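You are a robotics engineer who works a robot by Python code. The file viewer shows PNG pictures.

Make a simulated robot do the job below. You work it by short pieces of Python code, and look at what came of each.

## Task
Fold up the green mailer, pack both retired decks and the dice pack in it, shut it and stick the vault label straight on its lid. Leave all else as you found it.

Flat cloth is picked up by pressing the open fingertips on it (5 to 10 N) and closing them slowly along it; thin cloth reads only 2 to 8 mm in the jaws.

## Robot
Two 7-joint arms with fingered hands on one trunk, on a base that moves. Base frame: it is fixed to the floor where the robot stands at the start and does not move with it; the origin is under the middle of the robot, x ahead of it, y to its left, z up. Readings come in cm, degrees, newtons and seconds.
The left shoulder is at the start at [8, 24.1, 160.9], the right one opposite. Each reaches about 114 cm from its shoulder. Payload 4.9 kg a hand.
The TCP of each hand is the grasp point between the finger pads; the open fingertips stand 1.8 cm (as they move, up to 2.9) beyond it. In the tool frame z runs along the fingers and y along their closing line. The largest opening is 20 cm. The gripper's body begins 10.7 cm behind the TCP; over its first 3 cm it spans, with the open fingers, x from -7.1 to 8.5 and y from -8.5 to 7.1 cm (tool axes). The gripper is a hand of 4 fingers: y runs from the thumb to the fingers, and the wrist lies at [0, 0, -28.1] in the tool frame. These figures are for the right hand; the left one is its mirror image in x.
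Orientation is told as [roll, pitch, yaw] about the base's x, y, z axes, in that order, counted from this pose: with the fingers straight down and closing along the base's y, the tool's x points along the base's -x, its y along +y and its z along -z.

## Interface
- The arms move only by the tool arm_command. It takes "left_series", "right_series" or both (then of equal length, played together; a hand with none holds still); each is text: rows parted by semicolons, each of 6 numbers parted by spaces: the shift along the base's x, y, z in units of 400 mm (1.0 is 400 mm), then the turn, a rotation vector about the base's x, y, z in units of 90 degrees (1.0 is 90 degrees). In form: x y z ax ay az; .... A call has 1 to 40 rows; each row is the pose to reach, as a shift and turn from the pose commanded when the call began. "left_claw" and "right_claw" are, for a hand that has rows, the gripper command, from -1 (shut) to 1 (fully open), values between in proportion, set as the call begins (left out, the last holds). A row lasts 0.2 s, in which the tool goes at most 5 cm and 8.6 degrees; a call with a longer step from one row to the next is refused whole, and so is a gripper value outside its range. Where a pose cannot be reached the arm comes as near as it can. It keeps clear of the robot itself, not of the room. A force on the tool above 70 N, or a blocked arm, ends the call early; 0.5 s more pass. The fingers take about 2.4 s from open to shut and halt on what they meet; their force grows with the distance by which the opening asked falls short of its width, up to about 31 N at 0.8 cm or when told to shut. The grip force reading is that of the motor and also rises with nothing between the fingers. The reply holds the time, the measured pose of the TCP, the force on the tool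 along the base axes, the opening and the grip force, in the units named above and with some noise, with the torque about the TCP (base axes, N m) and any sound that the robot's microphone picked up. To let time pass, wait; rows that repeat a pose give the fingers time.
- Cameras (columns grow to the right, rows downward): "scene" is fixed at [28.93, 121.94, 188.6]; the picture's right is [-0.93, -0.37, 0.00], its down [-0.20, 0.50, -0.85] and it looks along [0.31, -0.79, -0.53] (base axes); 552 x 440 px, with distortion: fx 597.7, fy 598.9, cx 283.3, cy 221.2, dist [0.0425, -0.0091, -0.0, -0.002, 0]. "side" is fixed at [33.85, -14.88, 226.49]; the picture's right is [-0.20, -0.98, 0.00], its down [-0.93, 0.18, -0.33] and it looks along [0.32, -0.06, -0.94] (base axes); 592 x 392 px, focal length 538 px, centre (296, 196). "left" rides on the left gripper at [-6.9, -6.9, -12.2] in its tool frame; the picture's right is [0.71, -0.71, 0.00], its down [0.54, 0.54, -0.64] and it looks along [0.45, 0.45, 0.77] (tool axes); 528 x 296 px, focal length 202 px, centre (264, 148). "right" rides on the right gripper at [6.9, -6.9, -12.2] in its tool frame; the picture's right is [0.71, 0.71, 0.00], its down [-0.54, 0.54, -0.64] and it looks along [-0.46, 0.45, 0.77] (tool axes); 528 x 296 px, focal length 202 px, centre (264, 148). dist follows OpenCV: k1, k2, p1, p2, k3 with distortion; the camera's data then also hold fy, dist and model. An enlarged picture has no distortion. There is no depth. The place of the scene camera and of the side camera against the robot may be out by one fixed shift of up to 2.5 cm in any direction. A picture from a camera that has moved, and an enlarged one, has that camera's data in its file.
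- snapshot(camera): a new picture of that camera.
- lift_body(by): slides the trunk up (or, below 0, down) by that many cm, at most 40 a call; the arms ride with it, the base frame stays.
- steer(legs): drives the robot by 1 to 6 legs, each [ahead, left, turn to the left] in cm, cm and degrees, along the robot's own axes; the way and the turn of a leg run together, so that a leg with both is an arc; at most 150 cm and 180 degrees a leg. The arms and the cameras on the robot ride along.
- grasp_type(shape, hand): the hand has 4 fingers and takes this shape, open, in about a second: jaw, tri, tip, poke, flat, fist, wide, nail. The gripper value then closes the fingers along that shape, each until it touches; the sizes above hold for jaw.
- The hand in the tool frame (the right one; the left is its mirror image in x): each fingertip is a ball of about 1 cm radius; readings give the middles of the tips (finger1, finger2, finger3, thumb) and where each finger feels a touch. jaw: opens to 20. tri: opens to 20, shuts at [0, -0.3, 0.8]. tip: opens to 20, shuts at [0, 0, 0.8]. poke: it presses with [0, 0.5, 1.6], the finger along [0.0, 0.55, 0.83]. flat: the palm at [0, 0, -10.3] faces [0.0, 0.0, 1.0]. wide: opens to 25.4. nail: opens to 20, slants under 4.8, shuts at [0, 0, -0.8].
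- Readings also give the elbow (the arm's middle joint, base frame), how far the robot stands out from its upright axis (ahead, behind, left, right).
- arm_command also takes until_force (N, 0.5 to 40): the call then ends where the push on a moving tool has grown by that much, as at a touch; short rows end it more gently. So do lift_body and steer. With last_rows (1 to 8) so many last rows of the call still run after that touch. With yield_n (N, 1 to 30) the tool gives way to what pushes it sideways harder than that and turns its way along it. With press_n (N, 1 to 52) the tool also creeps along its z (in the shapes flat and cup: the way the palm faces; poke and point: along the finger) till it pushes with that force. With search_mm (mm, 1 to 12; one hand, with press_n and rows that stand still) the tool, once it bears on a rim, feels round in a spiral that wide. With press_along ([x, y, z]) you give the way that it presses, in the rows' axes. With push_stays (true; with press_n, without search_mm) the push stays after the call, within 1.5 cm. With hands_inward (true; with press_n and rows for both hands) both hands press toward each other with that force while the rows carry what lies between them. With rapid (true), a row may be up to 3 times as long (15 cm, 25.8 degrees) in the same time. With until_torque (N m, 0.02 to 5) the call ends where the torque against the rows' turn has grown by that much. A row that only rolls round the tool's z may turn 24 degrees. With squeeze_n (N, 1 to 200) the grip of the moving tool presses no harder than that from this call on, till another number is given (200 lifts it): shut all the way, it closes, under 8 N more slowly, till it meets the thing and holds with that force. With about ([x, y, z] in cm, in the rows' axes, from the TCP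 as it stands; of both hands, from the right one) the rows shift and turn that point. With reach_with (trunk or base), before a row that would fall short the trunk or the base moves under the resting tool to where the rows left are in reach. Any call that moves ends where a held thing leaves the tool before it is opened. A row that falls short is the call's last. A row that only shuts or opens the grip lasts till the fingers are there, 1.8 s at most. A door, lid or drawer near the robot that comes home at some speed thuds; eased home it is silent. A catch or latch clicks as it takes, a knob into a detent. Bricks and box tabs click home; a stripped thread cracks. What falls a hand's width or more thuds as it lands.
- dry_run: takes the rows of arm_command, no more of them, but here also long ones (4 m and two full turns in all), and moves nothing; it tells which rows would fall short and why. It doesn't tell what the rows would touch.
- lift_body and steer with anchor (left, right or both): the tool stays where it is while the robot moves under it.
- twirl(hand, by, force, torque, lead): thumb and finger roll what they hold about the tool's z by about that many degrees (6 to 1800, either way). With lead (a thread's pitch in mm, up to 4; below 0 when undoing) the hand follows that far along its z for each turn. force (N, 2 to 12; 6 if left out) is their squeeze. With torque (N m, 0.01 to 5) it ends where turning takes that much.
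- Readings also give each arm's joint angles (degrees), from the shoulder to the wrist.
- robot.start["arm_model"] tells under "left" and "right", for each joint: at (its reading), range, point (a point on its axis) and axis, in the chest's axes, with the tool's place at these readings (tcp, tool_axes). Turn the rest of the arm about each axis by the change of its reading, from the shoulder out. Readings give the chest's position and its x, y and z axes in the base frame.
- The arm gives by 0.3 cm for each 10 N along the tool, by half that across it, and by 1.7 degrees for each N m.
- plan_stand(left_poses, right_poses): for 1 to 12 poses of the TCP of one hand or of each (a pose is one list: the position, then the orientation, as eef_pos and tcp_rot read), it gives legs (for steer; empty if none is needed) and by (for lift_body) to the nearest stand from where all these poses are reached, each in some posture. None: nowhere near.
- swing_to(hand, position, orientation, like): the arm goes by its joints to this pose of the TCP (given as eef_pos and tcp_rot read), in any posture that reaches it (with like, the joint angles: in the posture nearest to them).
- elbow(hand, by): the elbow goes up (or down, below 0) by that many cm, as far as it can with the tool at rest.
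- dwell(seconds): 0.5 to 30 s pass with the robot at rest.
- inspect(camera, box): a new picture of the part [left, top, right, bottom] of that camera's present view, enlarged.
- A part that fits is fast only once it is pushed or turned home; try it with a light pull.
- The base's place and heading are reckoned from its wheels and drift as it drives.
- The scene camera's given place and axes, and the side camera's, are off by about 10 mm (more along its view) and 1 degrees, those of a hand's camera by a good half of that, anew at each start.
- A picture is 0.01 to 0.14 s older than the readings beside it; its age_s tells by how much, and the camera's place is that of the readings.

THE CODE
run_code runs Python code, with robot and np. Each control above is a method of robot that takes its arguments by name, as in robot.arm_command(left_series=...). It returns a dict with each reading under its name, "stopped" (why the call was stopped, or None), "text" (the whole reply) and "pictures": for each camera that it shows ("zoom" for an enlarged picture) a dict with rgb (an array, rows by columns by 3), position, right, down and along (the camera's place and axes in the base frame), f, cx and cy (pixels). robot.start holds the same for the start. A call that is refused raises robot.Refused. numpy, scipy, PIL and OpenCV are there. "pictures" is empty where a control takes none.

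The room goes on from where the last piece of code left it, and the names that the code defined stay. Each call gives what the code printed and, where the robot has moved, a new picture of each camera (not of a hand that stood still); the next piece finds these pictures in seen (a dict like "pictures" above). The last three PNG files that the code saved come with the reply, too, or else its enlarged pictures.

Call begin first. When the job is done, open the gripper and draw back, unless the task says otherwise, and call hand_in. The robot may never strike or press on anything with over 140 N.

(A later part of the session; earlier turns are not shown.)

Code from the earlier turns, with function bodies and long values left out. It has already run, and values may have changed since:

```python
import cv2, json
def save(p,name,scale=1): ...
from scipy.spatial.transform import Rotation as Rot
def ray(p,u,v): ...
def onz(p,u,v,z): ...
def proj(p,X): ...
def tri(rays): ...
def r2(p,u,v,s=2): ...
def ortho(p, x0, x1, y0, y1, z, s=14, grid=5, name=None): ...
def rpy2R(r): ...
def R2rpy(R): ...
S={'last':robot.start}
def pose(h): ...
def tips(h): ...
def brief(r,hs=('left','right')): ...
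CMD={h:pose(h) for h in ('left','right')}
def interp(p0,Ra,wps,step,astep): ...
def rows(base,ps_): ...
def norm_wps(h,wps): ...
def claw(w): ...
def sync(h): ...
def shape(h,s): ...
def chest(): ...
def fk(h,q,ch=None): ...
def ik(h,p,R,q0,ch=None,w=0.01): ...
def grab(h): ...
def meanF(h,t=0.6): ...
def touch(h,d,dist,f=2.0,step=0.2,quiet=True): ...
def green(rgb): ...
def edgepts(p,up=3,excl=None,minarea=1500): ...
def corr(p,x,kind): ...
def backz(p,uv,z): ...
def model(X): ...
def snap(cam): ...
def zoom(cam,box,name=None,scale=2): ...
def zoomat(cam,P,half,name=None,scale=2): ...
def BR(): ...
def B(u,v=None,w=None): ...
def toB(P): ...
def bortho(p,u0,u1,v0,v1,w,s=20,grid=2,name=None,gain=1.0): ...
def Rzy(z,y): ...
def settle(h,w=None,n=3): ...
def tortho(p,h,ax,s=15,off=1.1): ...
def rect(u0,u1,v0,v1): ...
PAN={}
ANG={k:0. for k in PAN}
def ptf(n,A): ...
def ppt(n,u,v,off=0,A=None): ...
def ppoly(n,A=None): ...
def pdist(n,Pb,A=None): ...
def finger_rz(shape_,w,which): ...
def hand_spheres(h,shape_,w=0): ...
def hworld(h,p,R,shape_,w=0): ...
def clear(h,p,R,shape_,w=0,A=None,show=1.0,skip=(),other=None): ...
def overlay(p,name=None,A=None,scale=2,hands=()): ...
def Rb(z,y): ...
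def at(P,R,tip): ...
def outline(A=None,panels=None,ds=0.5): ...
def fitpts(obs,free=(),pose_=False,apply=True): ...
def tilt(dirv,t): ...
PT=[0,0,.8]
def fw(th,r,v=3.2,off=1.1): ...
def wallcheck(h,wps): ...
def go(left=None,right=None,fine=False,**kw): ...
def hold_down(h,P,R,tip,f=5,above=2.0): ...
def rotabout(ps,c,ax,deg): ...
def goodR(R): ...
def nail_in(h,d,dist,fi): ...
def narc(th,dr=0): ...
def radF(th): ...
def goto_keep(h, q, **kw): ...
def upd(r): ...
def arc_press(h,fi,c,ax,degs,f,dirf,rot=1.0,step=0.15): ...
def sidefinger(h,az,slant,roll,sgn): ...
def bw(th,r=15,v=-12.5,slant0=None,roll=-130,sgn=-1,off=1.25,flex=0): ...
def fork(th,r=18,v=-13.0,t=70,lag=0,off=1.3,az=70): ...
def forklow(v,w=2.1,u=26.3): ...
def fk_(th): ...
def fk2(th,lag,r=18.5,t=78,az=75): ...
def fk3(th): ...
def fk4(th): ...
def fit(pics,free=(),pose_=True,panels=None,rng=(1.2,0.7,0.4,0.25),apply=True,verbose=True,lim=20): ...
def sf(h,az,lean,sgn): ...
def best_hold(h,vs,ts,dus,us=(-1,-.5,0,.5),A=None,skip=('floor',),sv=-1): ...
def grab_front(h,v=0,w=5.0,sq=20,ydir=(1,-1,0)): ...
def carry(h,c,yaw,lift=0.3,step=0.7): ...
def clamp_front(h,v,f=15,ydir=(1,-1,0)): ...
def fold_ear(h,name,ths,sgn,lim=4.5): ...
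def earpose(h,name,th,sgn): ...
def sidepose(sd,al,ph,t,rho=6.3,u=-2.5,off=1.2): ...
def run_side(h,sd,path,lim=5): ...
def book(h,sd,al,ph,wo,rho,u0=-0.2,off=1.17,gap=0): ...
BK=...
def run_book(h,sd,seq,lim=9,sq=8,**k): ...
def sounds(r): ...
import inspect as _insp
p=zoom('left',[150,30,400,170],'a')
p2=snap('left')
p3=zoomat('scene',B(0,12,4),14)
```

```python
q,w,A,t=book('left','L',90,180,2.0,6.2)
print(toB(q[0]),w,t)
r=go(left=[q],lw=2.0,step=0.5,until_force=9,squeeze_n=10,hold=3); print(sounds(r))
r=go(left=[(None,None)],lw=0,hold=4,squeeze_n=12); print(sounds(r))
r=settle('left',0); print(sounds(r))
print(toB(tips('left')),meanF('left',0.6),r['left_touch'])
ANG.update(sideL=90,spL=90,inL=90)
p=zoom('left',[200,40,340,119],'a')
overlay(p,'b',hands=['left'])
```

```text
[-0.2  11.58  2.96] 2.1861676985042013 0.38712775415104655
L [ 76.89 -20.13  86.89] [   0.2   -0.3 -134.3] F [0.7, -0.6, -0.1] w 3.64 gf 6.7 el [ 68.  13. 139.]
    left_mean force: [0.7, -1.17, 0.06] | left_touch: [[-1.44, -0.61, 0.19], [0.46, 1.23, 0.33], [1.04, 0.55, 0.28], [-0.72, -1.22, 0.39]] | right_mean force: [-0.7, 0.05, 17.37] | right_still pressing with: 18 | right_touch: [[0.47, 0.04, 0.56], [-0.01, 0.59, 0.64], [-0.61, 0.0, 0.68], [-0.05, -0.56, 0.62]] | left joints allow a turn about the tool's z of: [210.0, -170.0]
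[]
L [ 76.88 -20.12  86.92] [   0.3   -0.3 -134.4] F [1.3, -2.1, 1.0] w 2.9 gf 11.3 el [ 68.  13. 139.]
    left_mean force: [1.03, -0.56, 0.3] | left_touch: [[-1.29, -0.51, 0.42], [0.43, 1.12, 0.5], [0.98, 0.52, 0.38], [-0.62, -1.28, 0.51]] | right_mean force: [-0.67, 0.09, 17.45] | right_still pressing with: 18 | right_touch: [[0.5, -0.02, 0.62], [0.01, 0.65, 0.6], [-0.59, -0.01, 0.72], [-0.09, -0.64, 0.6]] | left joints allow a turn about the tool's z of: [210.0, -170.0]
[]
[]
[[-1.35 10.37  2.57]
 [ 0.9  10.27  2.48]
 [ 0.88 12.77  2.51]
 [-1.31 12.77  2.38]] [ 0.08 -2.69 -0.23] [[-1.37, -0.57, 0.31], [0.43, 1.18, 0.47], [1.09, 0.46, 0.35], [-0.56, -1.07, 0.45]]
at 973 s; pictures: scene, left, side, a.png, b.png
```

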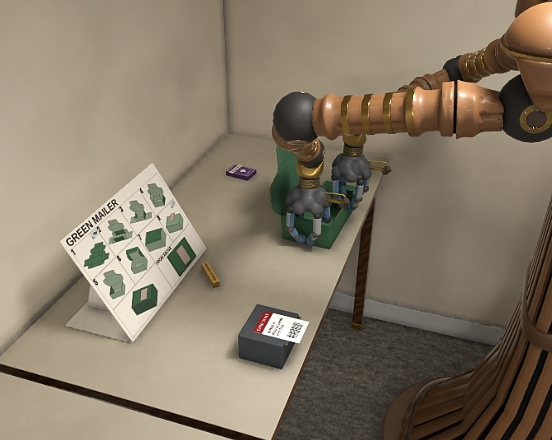

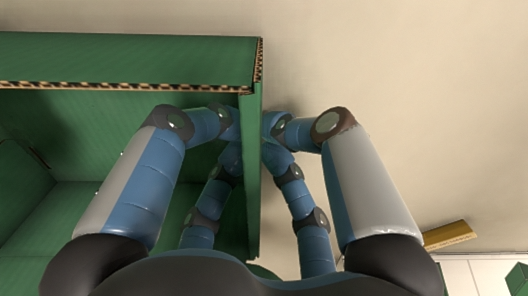

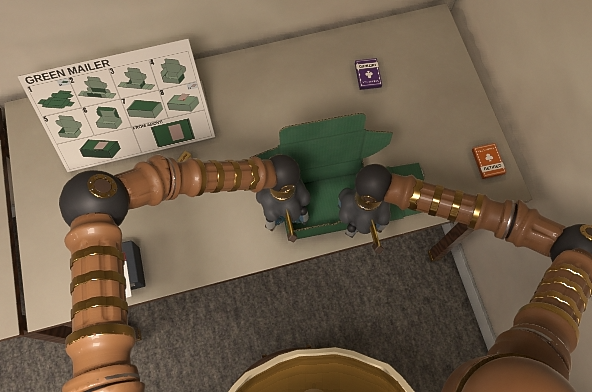

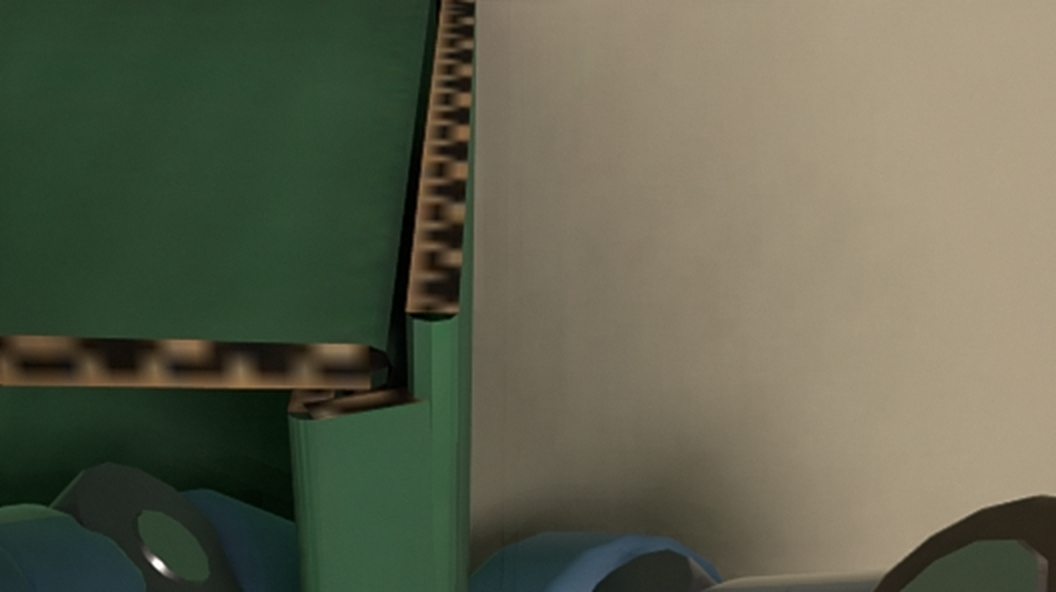

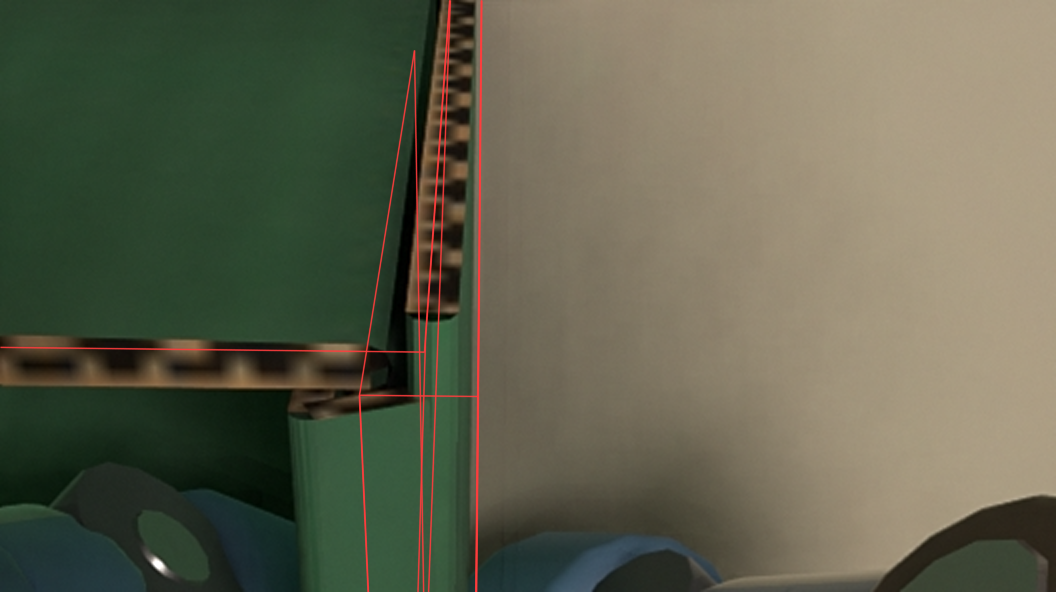

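```python
p0,R0=CMD['left']
r=go(left=[p0+[0,-0.1,0]],lw=0,hold=3,squeeze_n=28,quiet=True); print(sounds(r),meanF('left',0.6))
q0=CMD['left']; c=tips('left').mean(0)
for d in (4,8,12):
    q=rotabout(q0,c,BR()@[1,0,0],d)
    r=go(left=[q],astep=1.5,until_force=12,hold=2,quiet=True); print(d,sounds(r),r.get('stopped'),meanF('left',0.6),r['left_torque'],r['left_gripper_width'])
    print(toB(tips('left')))
    if r.get('stopped') or sounds(r): break
zoomat('left',B(-7.5,11.4,8.2),2.5,'a')
```

```text
[] [-0.13  1.45  0.04]
4 [] None [ 1.17  0.65 -0.1 ] [-0.13, 0.02, -0.04] 2.73
[[-0.39 13.02  2.81]
 [-1.69 11.81  2.5 ]
 [-0.06 10.16  2.58]
 [ 1.39 11.62  2.48]]
8 [] None [-0.35 -1.92  1.29] [-0.38, -0.05, 0.0] 2.8
[[-0.27 13.04  2.73]
 [-1.65 11.72  2.52]
 [ 0.01 10.13  2.19]
 [ 1.44 11.5   2.29]]
12 [] None [-0.83 -5.06  0.22] [-0.73, 0.01, 0.06] 2.81
[[-0.31 13.    2.9 ]
 [-1.67 11.69  2.59]
 [ 0.01 10.15  2.17]
 [ 1.43 11.51  2.37]]
at 982 s; pictures: scene, left, side, a.png
```

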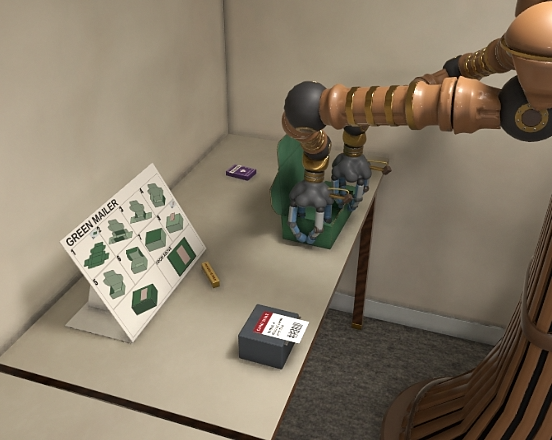

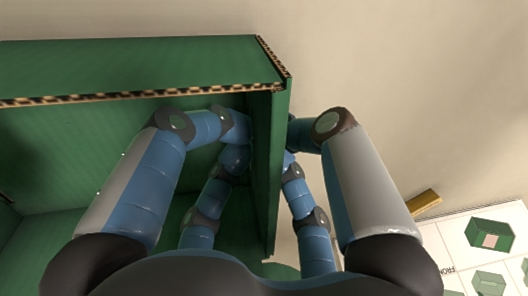

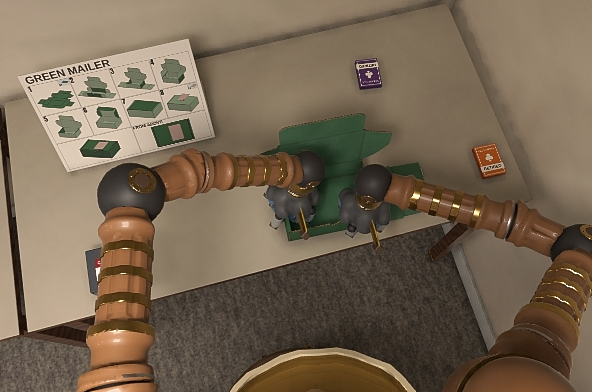

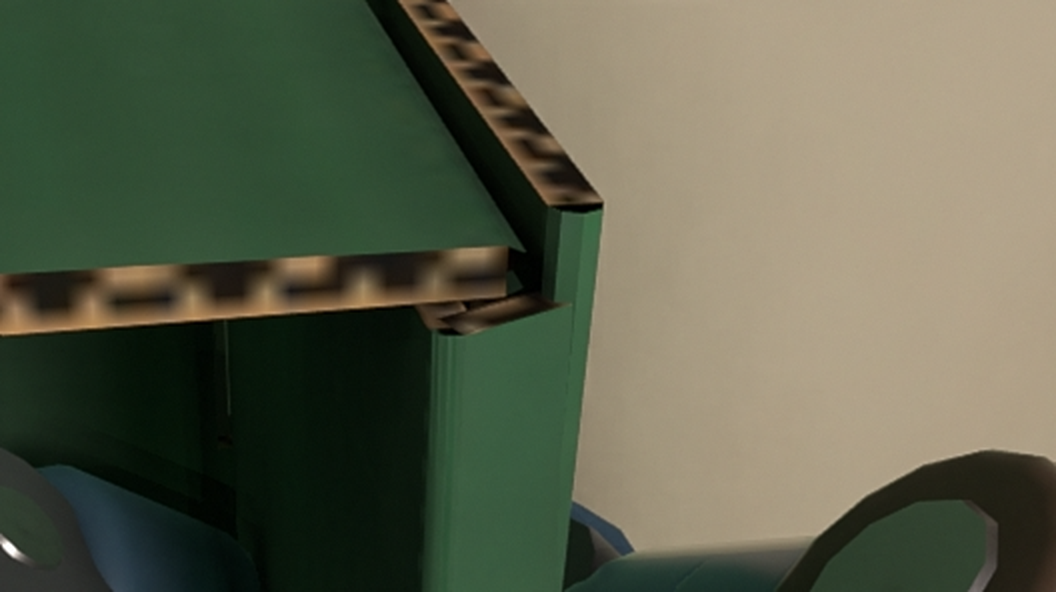

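```python
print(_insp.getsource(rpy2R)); 
import types,dis,builtins
used=set()
def names(co):
    s={i.argval for i in dis.get_instructions(co) if i.opname in('LOAD_GLOBAL','LOAD_NAME')}
    for k in co.co_consts:
        if isinstance(k,types.CodeType): s|=names(k)
    return s
for k_,v_ in list(globals().items()):
    if isinstance(v_,types.FunctionType) and v_.__globals__ is globals(): used|=names(v_.__code__)
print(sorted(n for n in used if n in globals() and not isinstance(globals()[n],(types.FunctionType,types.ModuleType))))
R0=np.diag([-1.,1,-1])
for h in ('left','right'): print(h,R2rpy(CMD[h][1]),CMD[h][0],pose(h)[0],R2rpy(pose(h)[1]))
print(toB(tips('left')))
def bright(p,name,g=0.5,scale=2):
    im=(255*(p['rgb']/255.)**g).astype(np.uint8); save(cv2.resize(im,None,fx=scale,fy=scale,interpolation=cv2.INTER_CUBIC),name+'.png')
p=zoomat('left',B(-4,11.2,0.3),3.5); bright(p,'a',0.45)
p=zoomat('left',B(5,11.2,0.3),5); bright(p,'b',0.45)
```

```text
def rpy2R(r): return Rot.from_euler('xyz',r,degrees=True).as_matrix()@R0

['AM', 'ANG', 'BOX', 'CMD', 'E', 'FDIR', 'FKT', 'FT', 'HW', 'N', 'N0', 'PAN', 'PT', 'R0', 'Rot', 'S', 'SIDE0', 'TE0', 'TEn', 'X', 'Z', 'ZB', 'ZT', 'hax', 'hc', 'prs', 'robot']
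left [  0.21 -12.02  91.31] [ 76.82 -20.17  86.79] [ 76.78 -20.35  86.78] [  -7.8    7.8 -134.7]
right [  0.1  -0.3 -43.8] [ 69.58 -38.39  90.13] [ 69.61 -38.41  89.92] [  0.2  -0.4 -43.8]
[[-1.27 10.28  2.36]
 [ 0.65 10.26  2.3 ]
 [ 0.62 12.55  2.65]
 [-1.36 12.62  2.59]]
at 982 s; pictures: a.png, b.png
```

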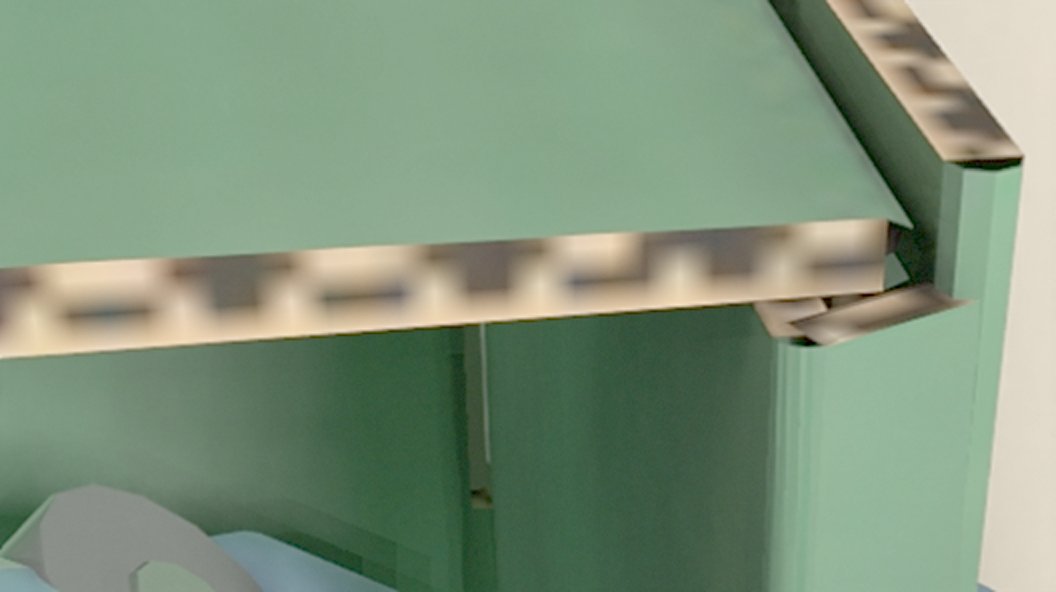

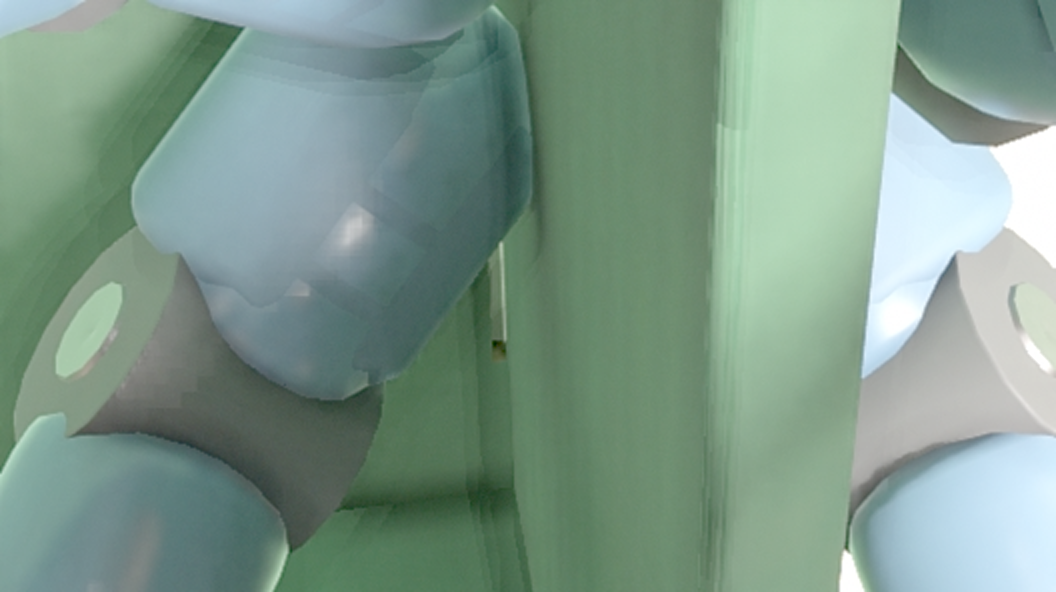

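```python
sync('left'); print(CMD['left'][0],R2rpy(CMD['left'][1]))
p=zoomat('left',B(-7.5,11.4,8.2),1.5,'a')
p=zoomat('right',B(-7.5,11.4,8.2),3,'b')
p=zoomat('scene',B(-7.5,11.4,8.2),4,'c')
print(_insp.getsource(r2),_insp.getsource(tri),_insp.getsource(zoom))
```

```text
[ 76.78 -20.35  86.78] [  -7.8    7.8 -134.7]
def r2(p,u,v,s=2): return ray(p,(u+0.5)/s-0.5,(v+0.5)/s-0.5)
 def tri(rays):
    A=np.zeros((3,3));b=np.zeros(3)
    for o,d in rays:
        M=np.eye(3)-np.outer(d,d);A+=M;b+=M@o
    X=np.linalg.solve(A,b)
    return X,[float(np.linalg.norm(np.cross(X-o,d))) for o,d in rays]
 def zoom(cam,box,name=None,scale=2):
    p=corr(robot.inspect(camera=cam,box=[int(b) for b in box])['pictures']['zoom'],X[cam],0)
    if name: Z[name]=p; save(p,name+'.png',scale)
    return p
at 982 s; pictures: a.png, b.png, c.png
```

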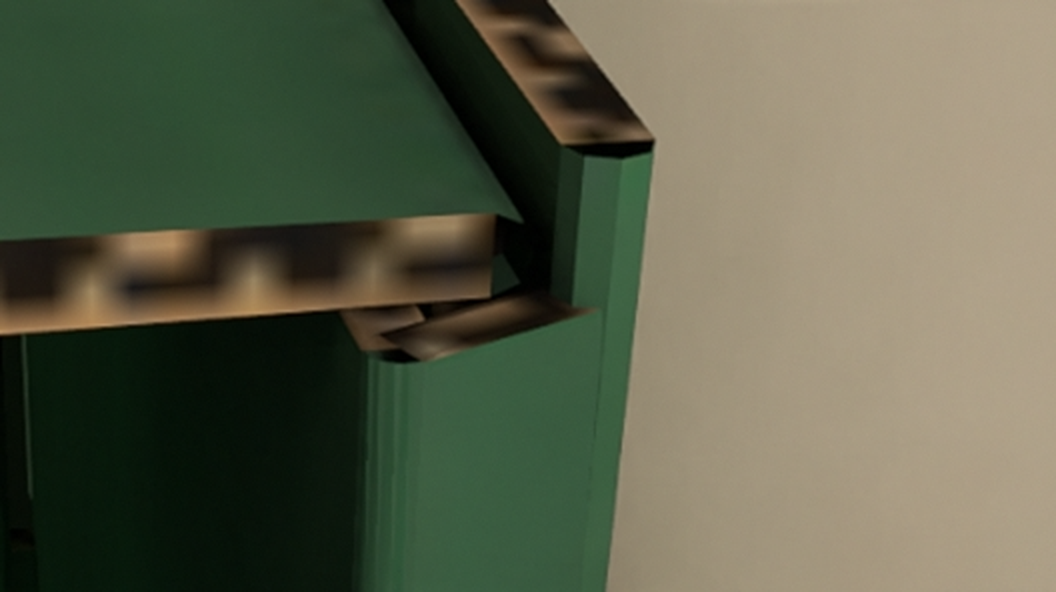

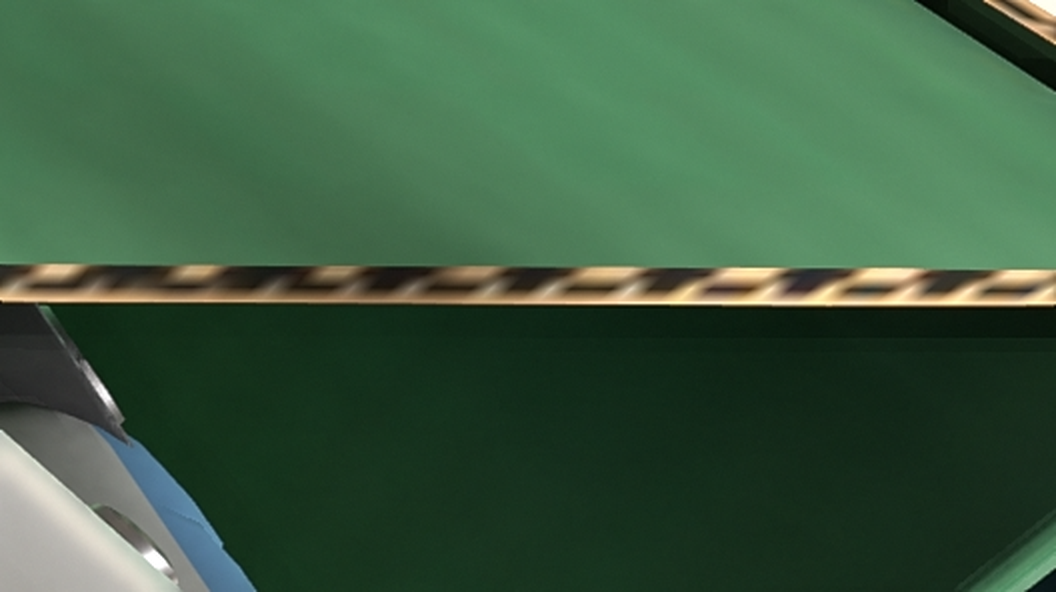

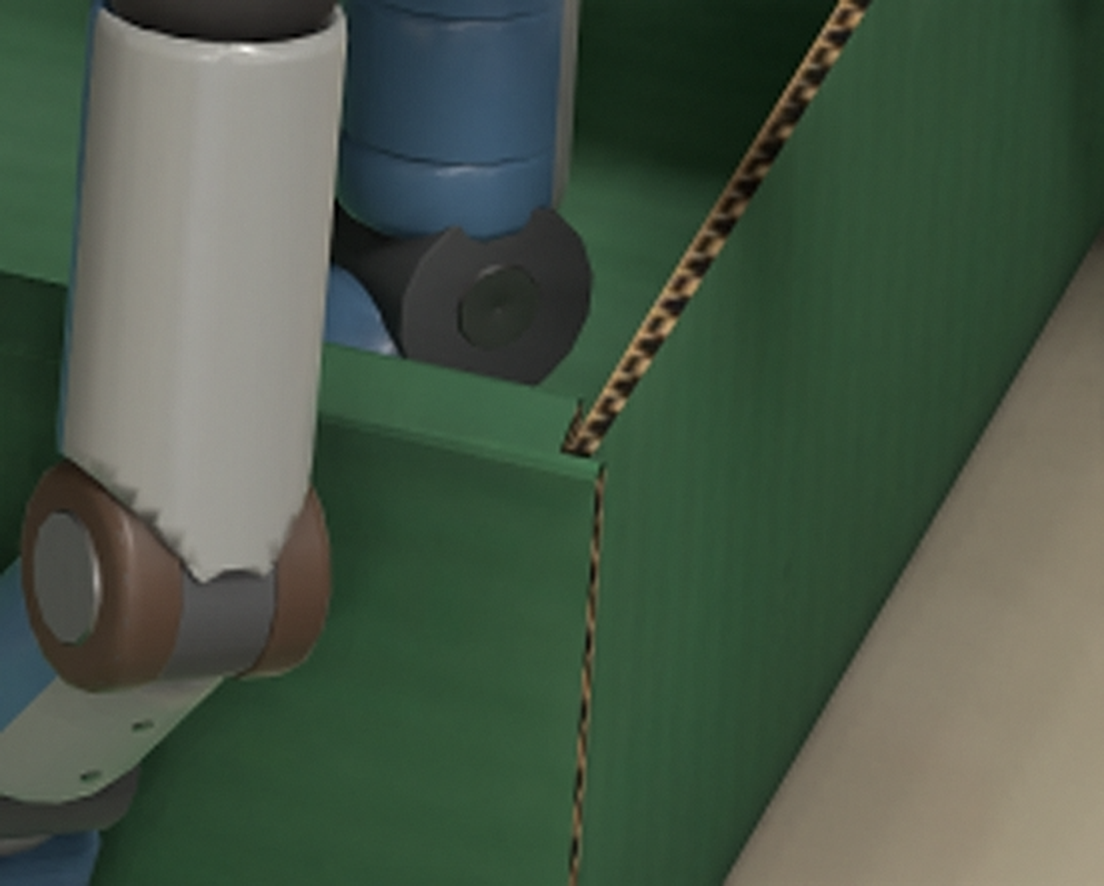

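```python
r=go(left=[(None,None)],lw=4.0,hold=3,squeeze_n=5,quiet=True); print(sounds(r),meanF('left',0.6),r['left_gripper_width'],r['left_touch'])
print(toB(tips('left')))
Rl=Rot.from_rotvec(BR()@[1,0,0]*np.radians(8)).as_matrix()@tilt([1,-1,0],0)
for w_ in (4,5.5,7,8):
    r=go(left=[at(B(-0.2,11.35,w_),Rl,PT)],step=0.7,astep=2,until_force=6,quiet=True,hold=1)
    print(w_,sounds(r),r.get('stopped'),meanF('left',0.6),r['left_gripper_width'],[int(bool(x)) for x in r.get('left_touch',[])])
    if r.get('stopped'): break
print(toB(tips('left')))
zoomat('left',B(-5,10,6),7,'a')
```

```text
[] [ 0.53 -0.79  0.01] 3.87 [None, [0.44, 1.48, 0.62], None, None]
[[-1.55  9.91  2.44]
 [ 1.14  9.95  2.27]
 [ 1.06 13.    2.84]
 [-1.7  13.11  2.78]]
4 [] None [-0.9  -1.73  0.09] 3.71 [1, 1, 0, 0]
5.5 [] None [ 0.43  1.19 -1.57] 3.84 [1, 0, 1, 1]
7 [] None [-0.15  0.63 -1.14] 3.88 [1, 0, 1, 1]
8 [] None [ 0.74  2.86 -0.98] 3.82 [1, 0, 1, 1]
[[-1.56  9.87  8.41]
 [ 0.97  9.66  8.36]
 [ 0.94 12.78  8.59]
 [-1.73 12.69  8.6 ]]
at 993 s; pictures: scene, left, side, a.png
```

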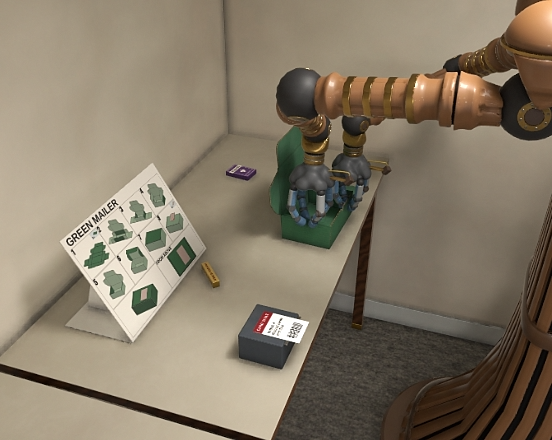

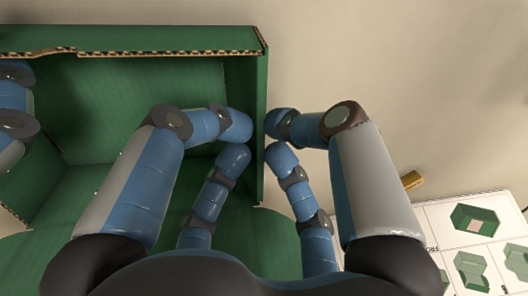

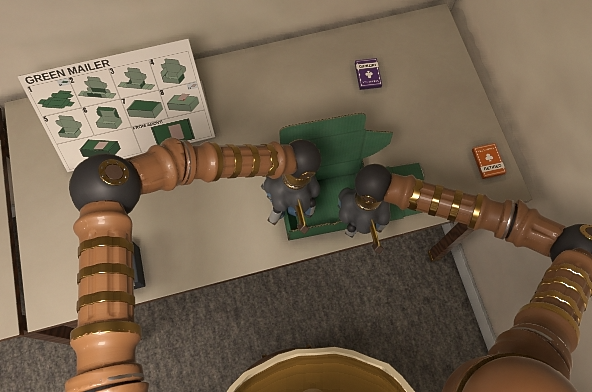

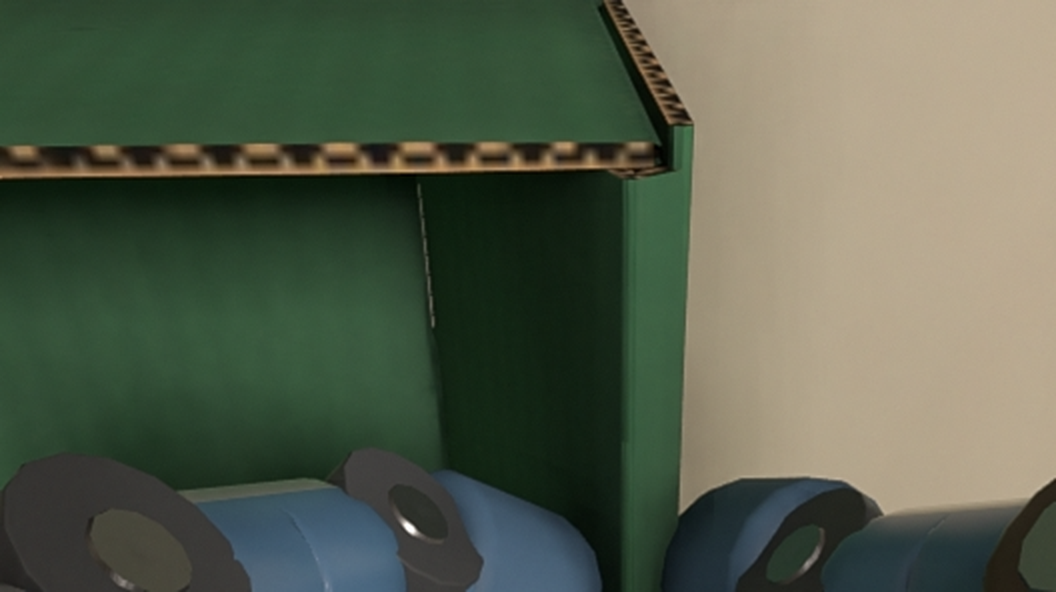

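```python
r=go(left=[at(B(-0.2,11.5,9.6),Rl,PT)],step=0.5,until_force=6,quiet=True,hold=1,fine=True)
r=go(left=[(None,None)],lw=0,squeeze_n=30,hold=4,quiet=True); r=settle('left',0)
print(toB(tips('left')),meanF('left',0.6))
zoomat('left',B(-5,10,6),7,'a')
for f_ in (8,18,28):
    r=go(left=[(None,None)],hold=6,press_n=f_,press_along=[0,0,-1],push_stays=True,quiet=True)
    print(f_,sounds(r),r.get('stopped'),r['left_ft_force'],r['left_gripper_width'],r.get('left_touch'),toB(tips('left')).mean(0))
    if sounds(r) and 'click' in ' '.join(sounds(r)): break
zoomat('left',B(-5,10,6),7,'b')
```

```text
[[-1.17 10.55  9.57]
 [ 0.45 10.69  9.63]
 [ 0.55 12.2   9.93]
 [-1.13 12.08  9.78]] [-1.64  0.49  4.24]
8 [] None [-1.6, 1.2, 9.5] 0.02 [None, None, None, [-0.4, -0.8, 1.5]] [-0.34 11.35  9.71]
18 [] None [-3.1, 0.4, 18.3] 0.02 [None, [-0.01, 0.8, 1.36], None, [-0.42, -0.92, 1.59]] [-0.19 11.25  9.64]
28 [] None [-5.1, 0.3, 26.9] 0.0 [None, None, None, [-0.36, -0.81, 1.61]] [-0.24 11.25  9.44]
at 1003 s; pictures: scene, left, side, a.png, b.png
```

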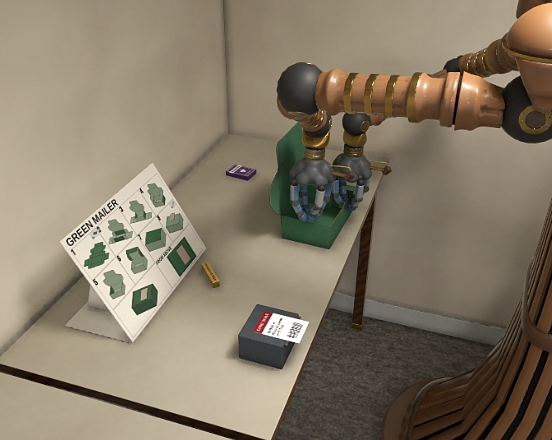

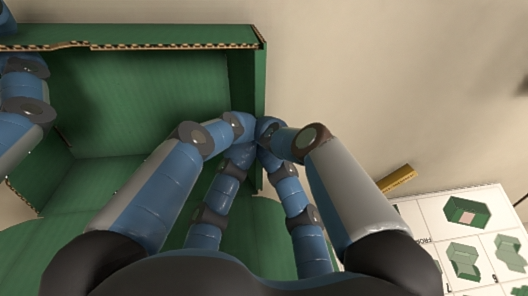

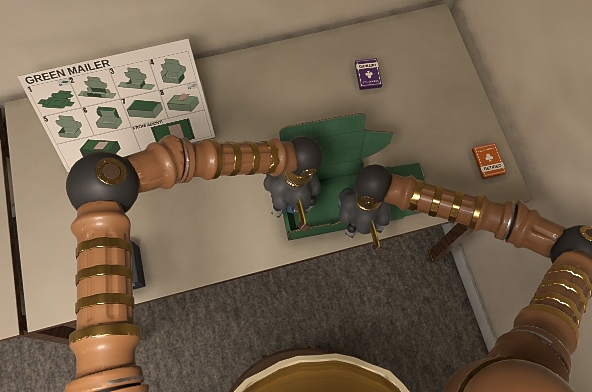

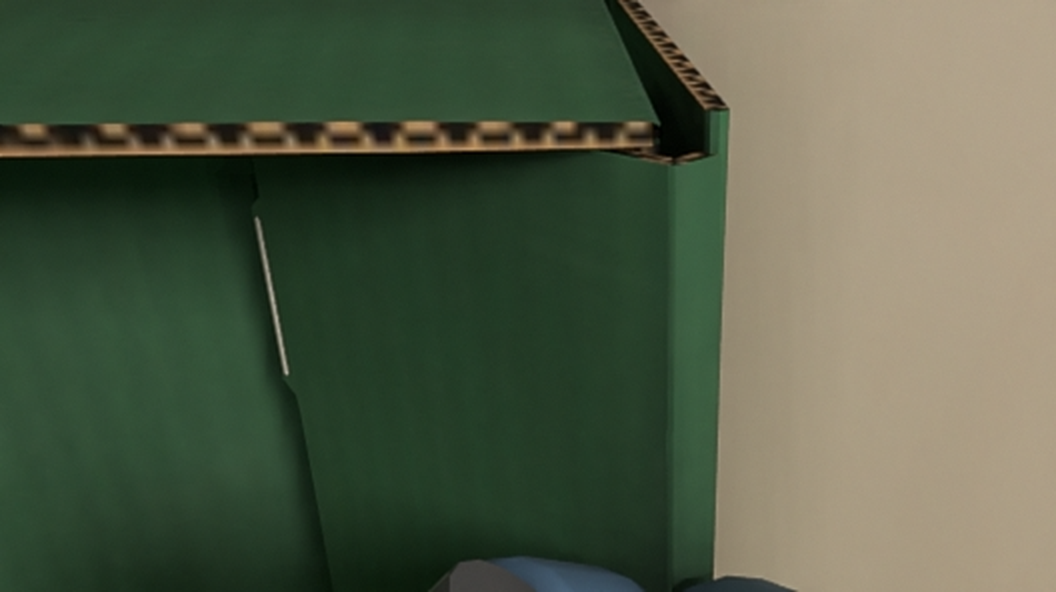

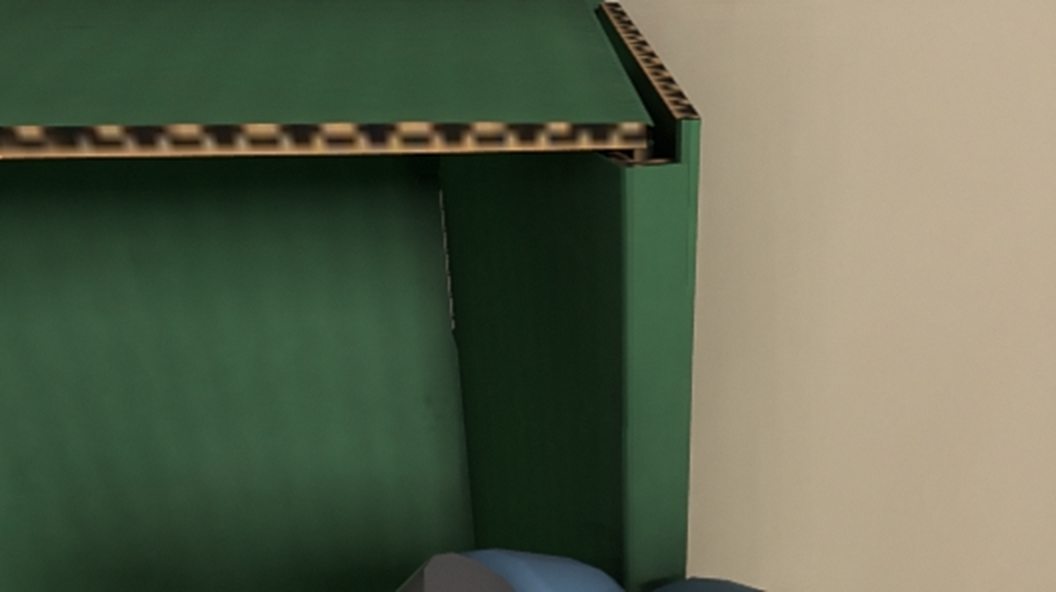

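```python
sync('left')
r=go(left=[at(B(-0.2,11.45,10.1),Rl,PT)],step=0.3,quiet=True,hold=1); print(r['left_ft_force'])
Rl2=Rot.from_rotvec(BR()@[1,0,0]*np.radians(12)).as_matrix()@tilt([1,-1,0],0)
r=go(left=[at(B(-0.2,12.0,10.25),Rl2,PT)],step=0.3,astep=2,quiet=True,hold=1,fine=True); print(r['left_ft_force'],toB(tips('left')))
zoomat('left',B(-5,10,6),7,'a')
for f_ in (8,20,32):
    r=go(left=[(None,None)],hold=6,press_n=f_,press_along=[0,0,-1],push_stays=True,quiet=True)
    print(f_,sounds(r),r.get('stopped'),r['left_ft_force'],r['left_gripper_width'],r.get('left_touch'),toB(tips('left')).mean(0))
    if sounds(r) or r.get('stopped'): break
zoomat('left',B(-5,10,6),7,'b')
```

```text
[-5.3, -0.9, 11.4]
[-2.0, -5.6, 6.4] [[-1.1  11.33  9.83]
 [ 0.33 11.69 10.  ]
 [ 0.57 13.11 10.36]
 [-0.88 12.91 10.21]]
8 [] None [-1.9, -4.1, 7.5] 0.01 None [-0.31 12.39 10.04]
20 [] None [-4.1, -2.2, 19.5] 0.02 None [-0.21 12.37  9.82]
32 [] None [-5.7, -2.3, 30.8] 0.03 None [-0.24 12.33  9.7 ]
at 1013 s; pictures: scene, left, side, a.png, b.png
```

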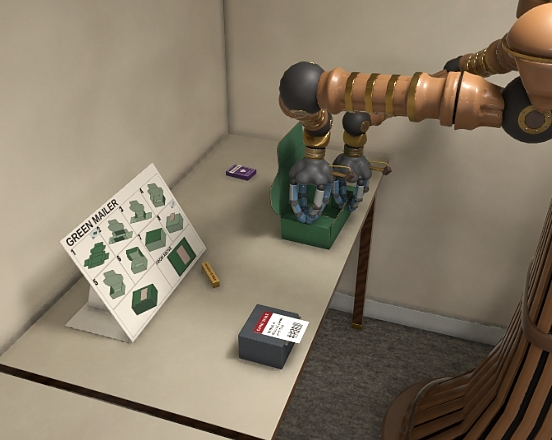

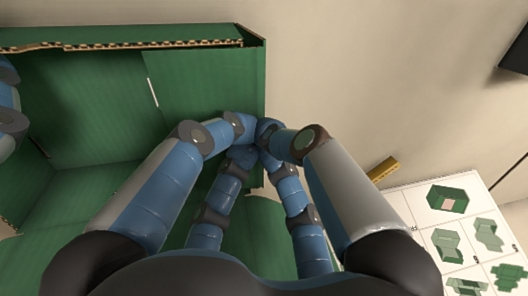

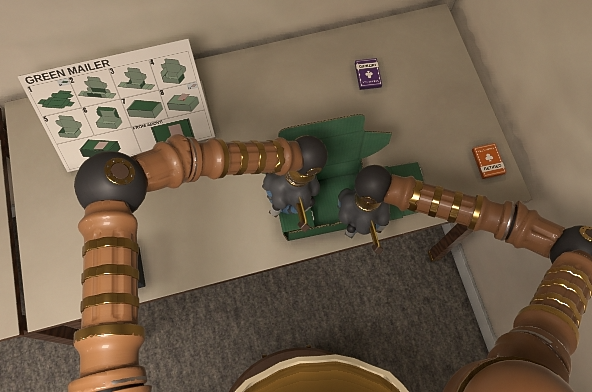

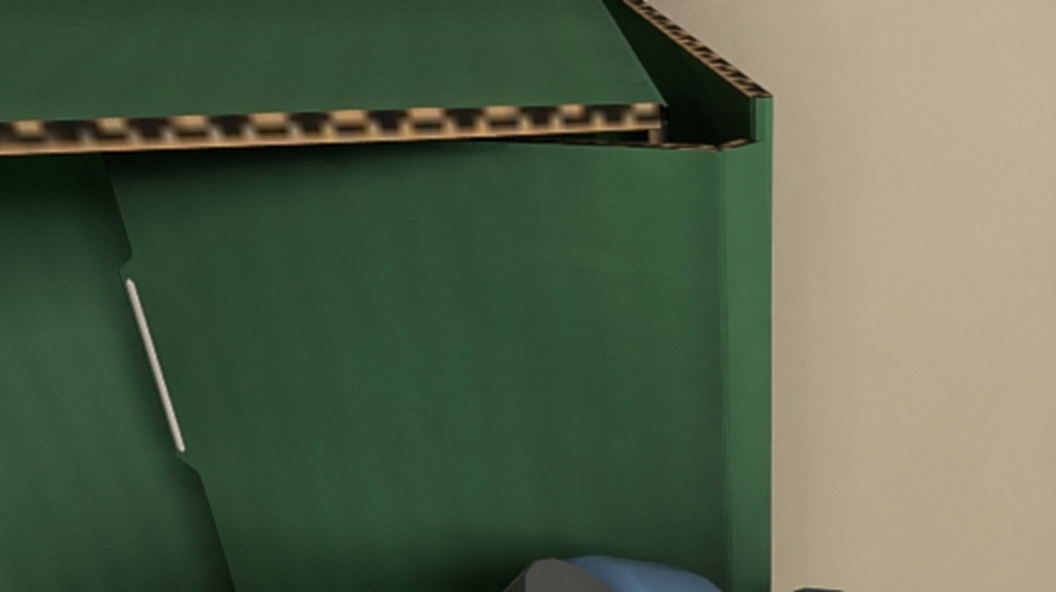

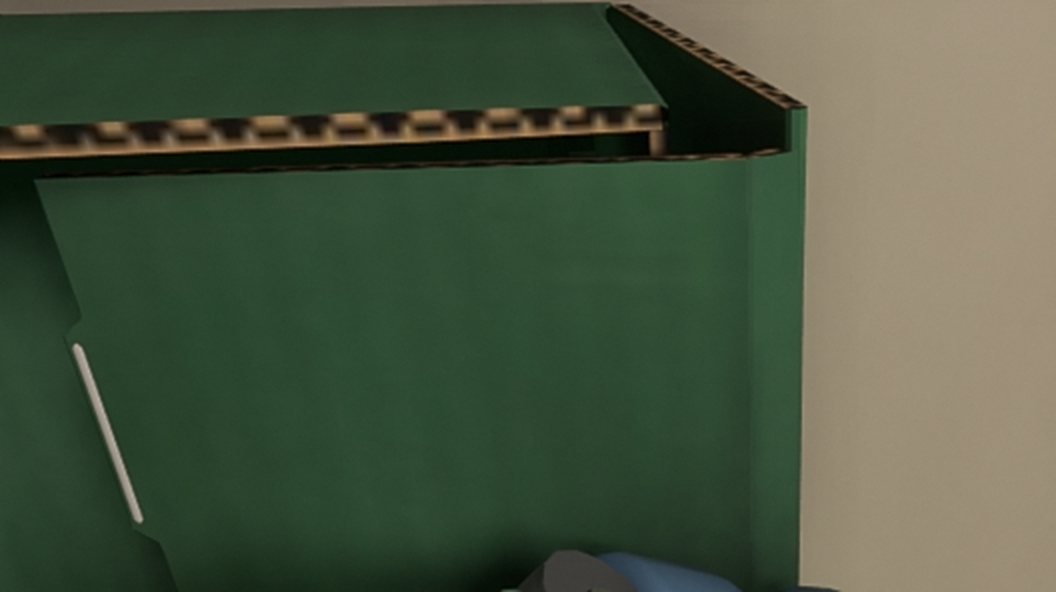

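```python
sync('left')
r=go(left=[at(B(-0.2,12.3,10.05),Rl2,PT)],step=0.3,quiet=True,hold=1); print(r['left_ft_force'],toB(tips('left')).mean(0))
for v_ in (11.9,11.5,11.1):
    r=go(left=[at(B(-0.2,v_,10.05),Rl2,PT)],step=0.3,quiet=True,hold=1,until_force=10); print(v_,r['left_ft_force'],toB(tips('left')).mean(0),r.get('left_touch'),sounds(r))
    if r.get('stopped'): break
zoomat('left',B(-5,10,6),7,'a')
zoomat('scene',B(0,12,5),13,'b')
```

```text
[-7.9, -0.9, 21.6] [-0.23 12.33  9.73]
11.9 [-5.5, 1.7, 20.3] [-0.17 12.08  9.77] None []
11.5 [-2.7, 2.0, 20.1] [-0.11 11.79  9.55] None []
11.1 [-0.7, -0.1, 14.6] [-0.05 11.16  9.41] None []
at 1016 s; pictures: scene, left, side, a.png, b.png
```

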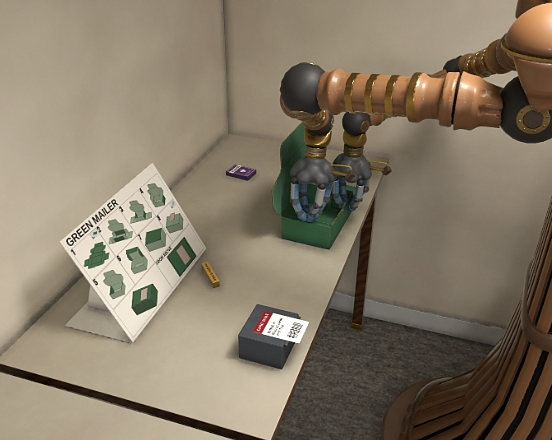

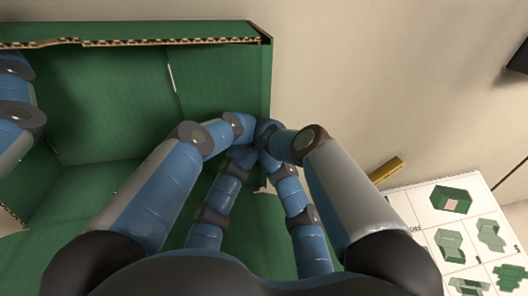

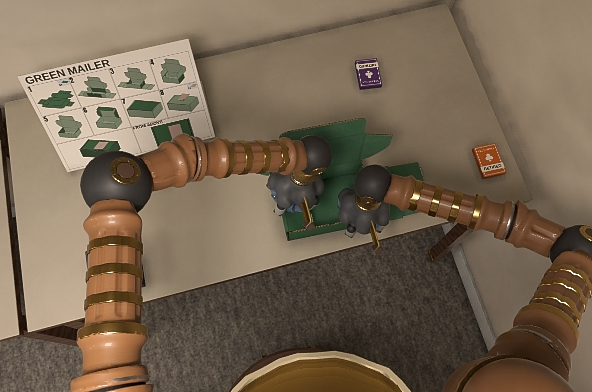

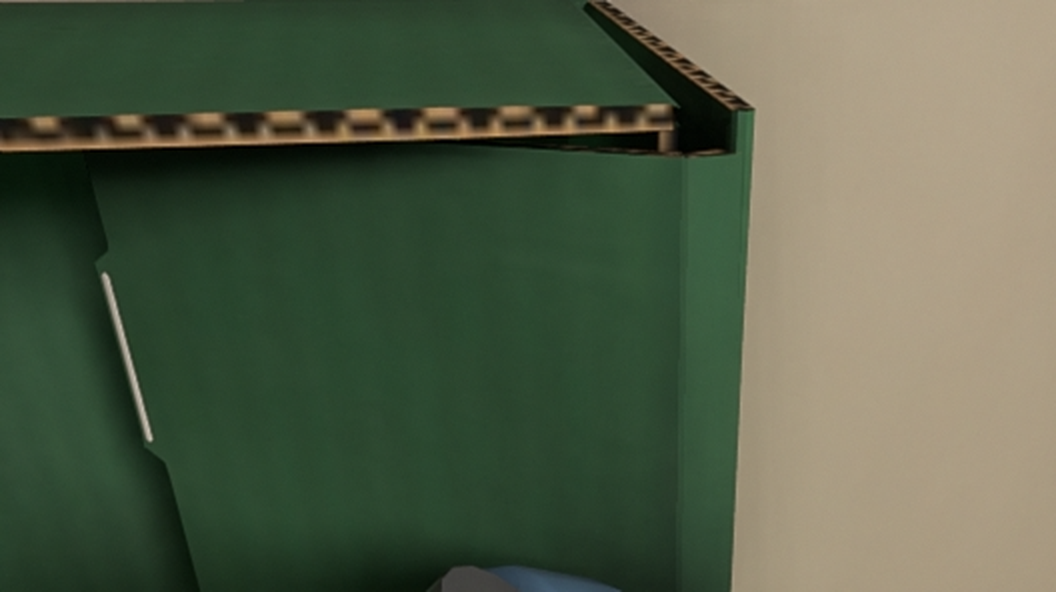

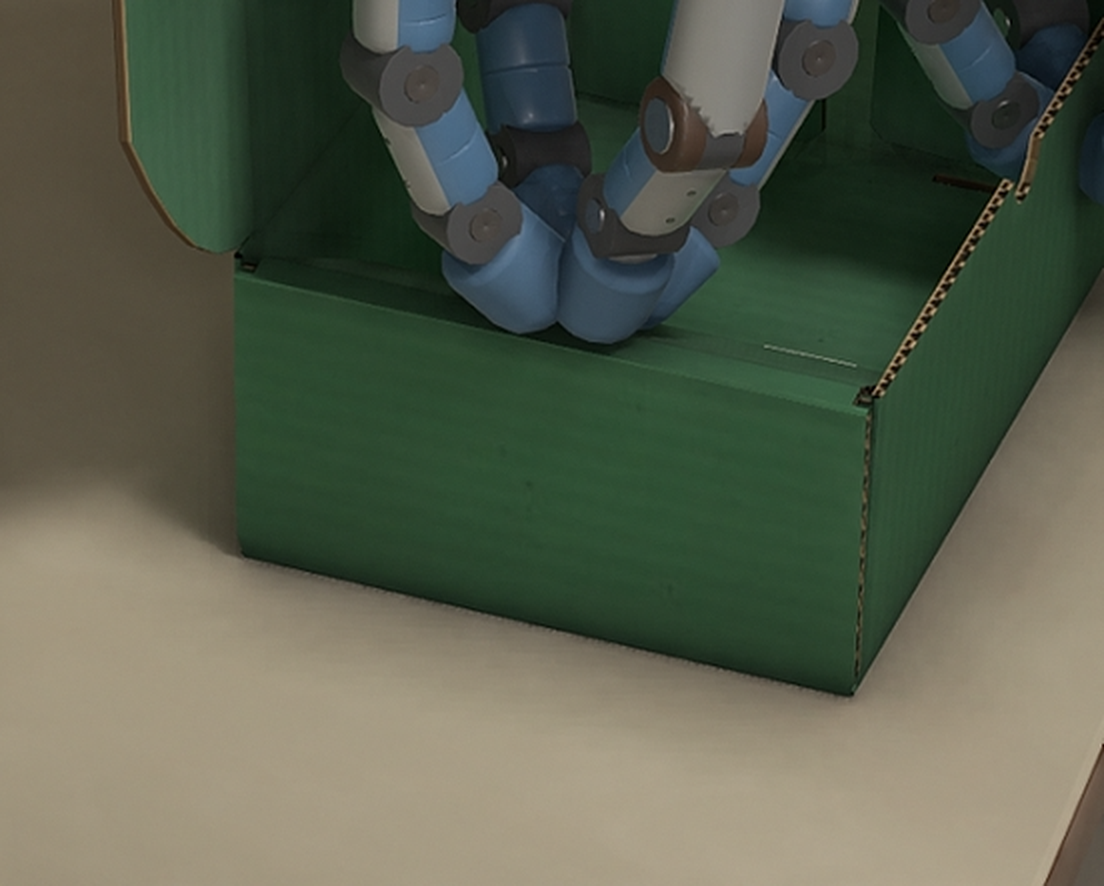

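```python
for v_ in (10.8,10.5):
    r=go(left=[at(B(-0.1,v_,9.85),Rl2,PT)],step=0.3,quiet=True,hold=1,until_force=12); print(v_,r['left_ft_force'],toB(tips('left')).mean(0),r.get('left_touch'),sounds(r))
    if r.get('stopped'): break
print(toB(tips('left')))
zoomat('left',B(-5,10,6),7,'a')
zoomat('scene',B(0,12,5),13,'b')
```

```text
10.8 [-2.8, -1.2, 15.0] [-0.07 10.76  9.28] None []
10.5 [-4.7, 2.9, 17.0] [ 0.07 10.86  9.21] None []
[[-0.74 10.11  8.93]
 [ 0.59 10.43  9.13]
 [ 0.82 11.61  9.47]
 [-0.39 11.3   9.33]]
at 1017 s; pictures: scene, left, side, a.png, b.png
```

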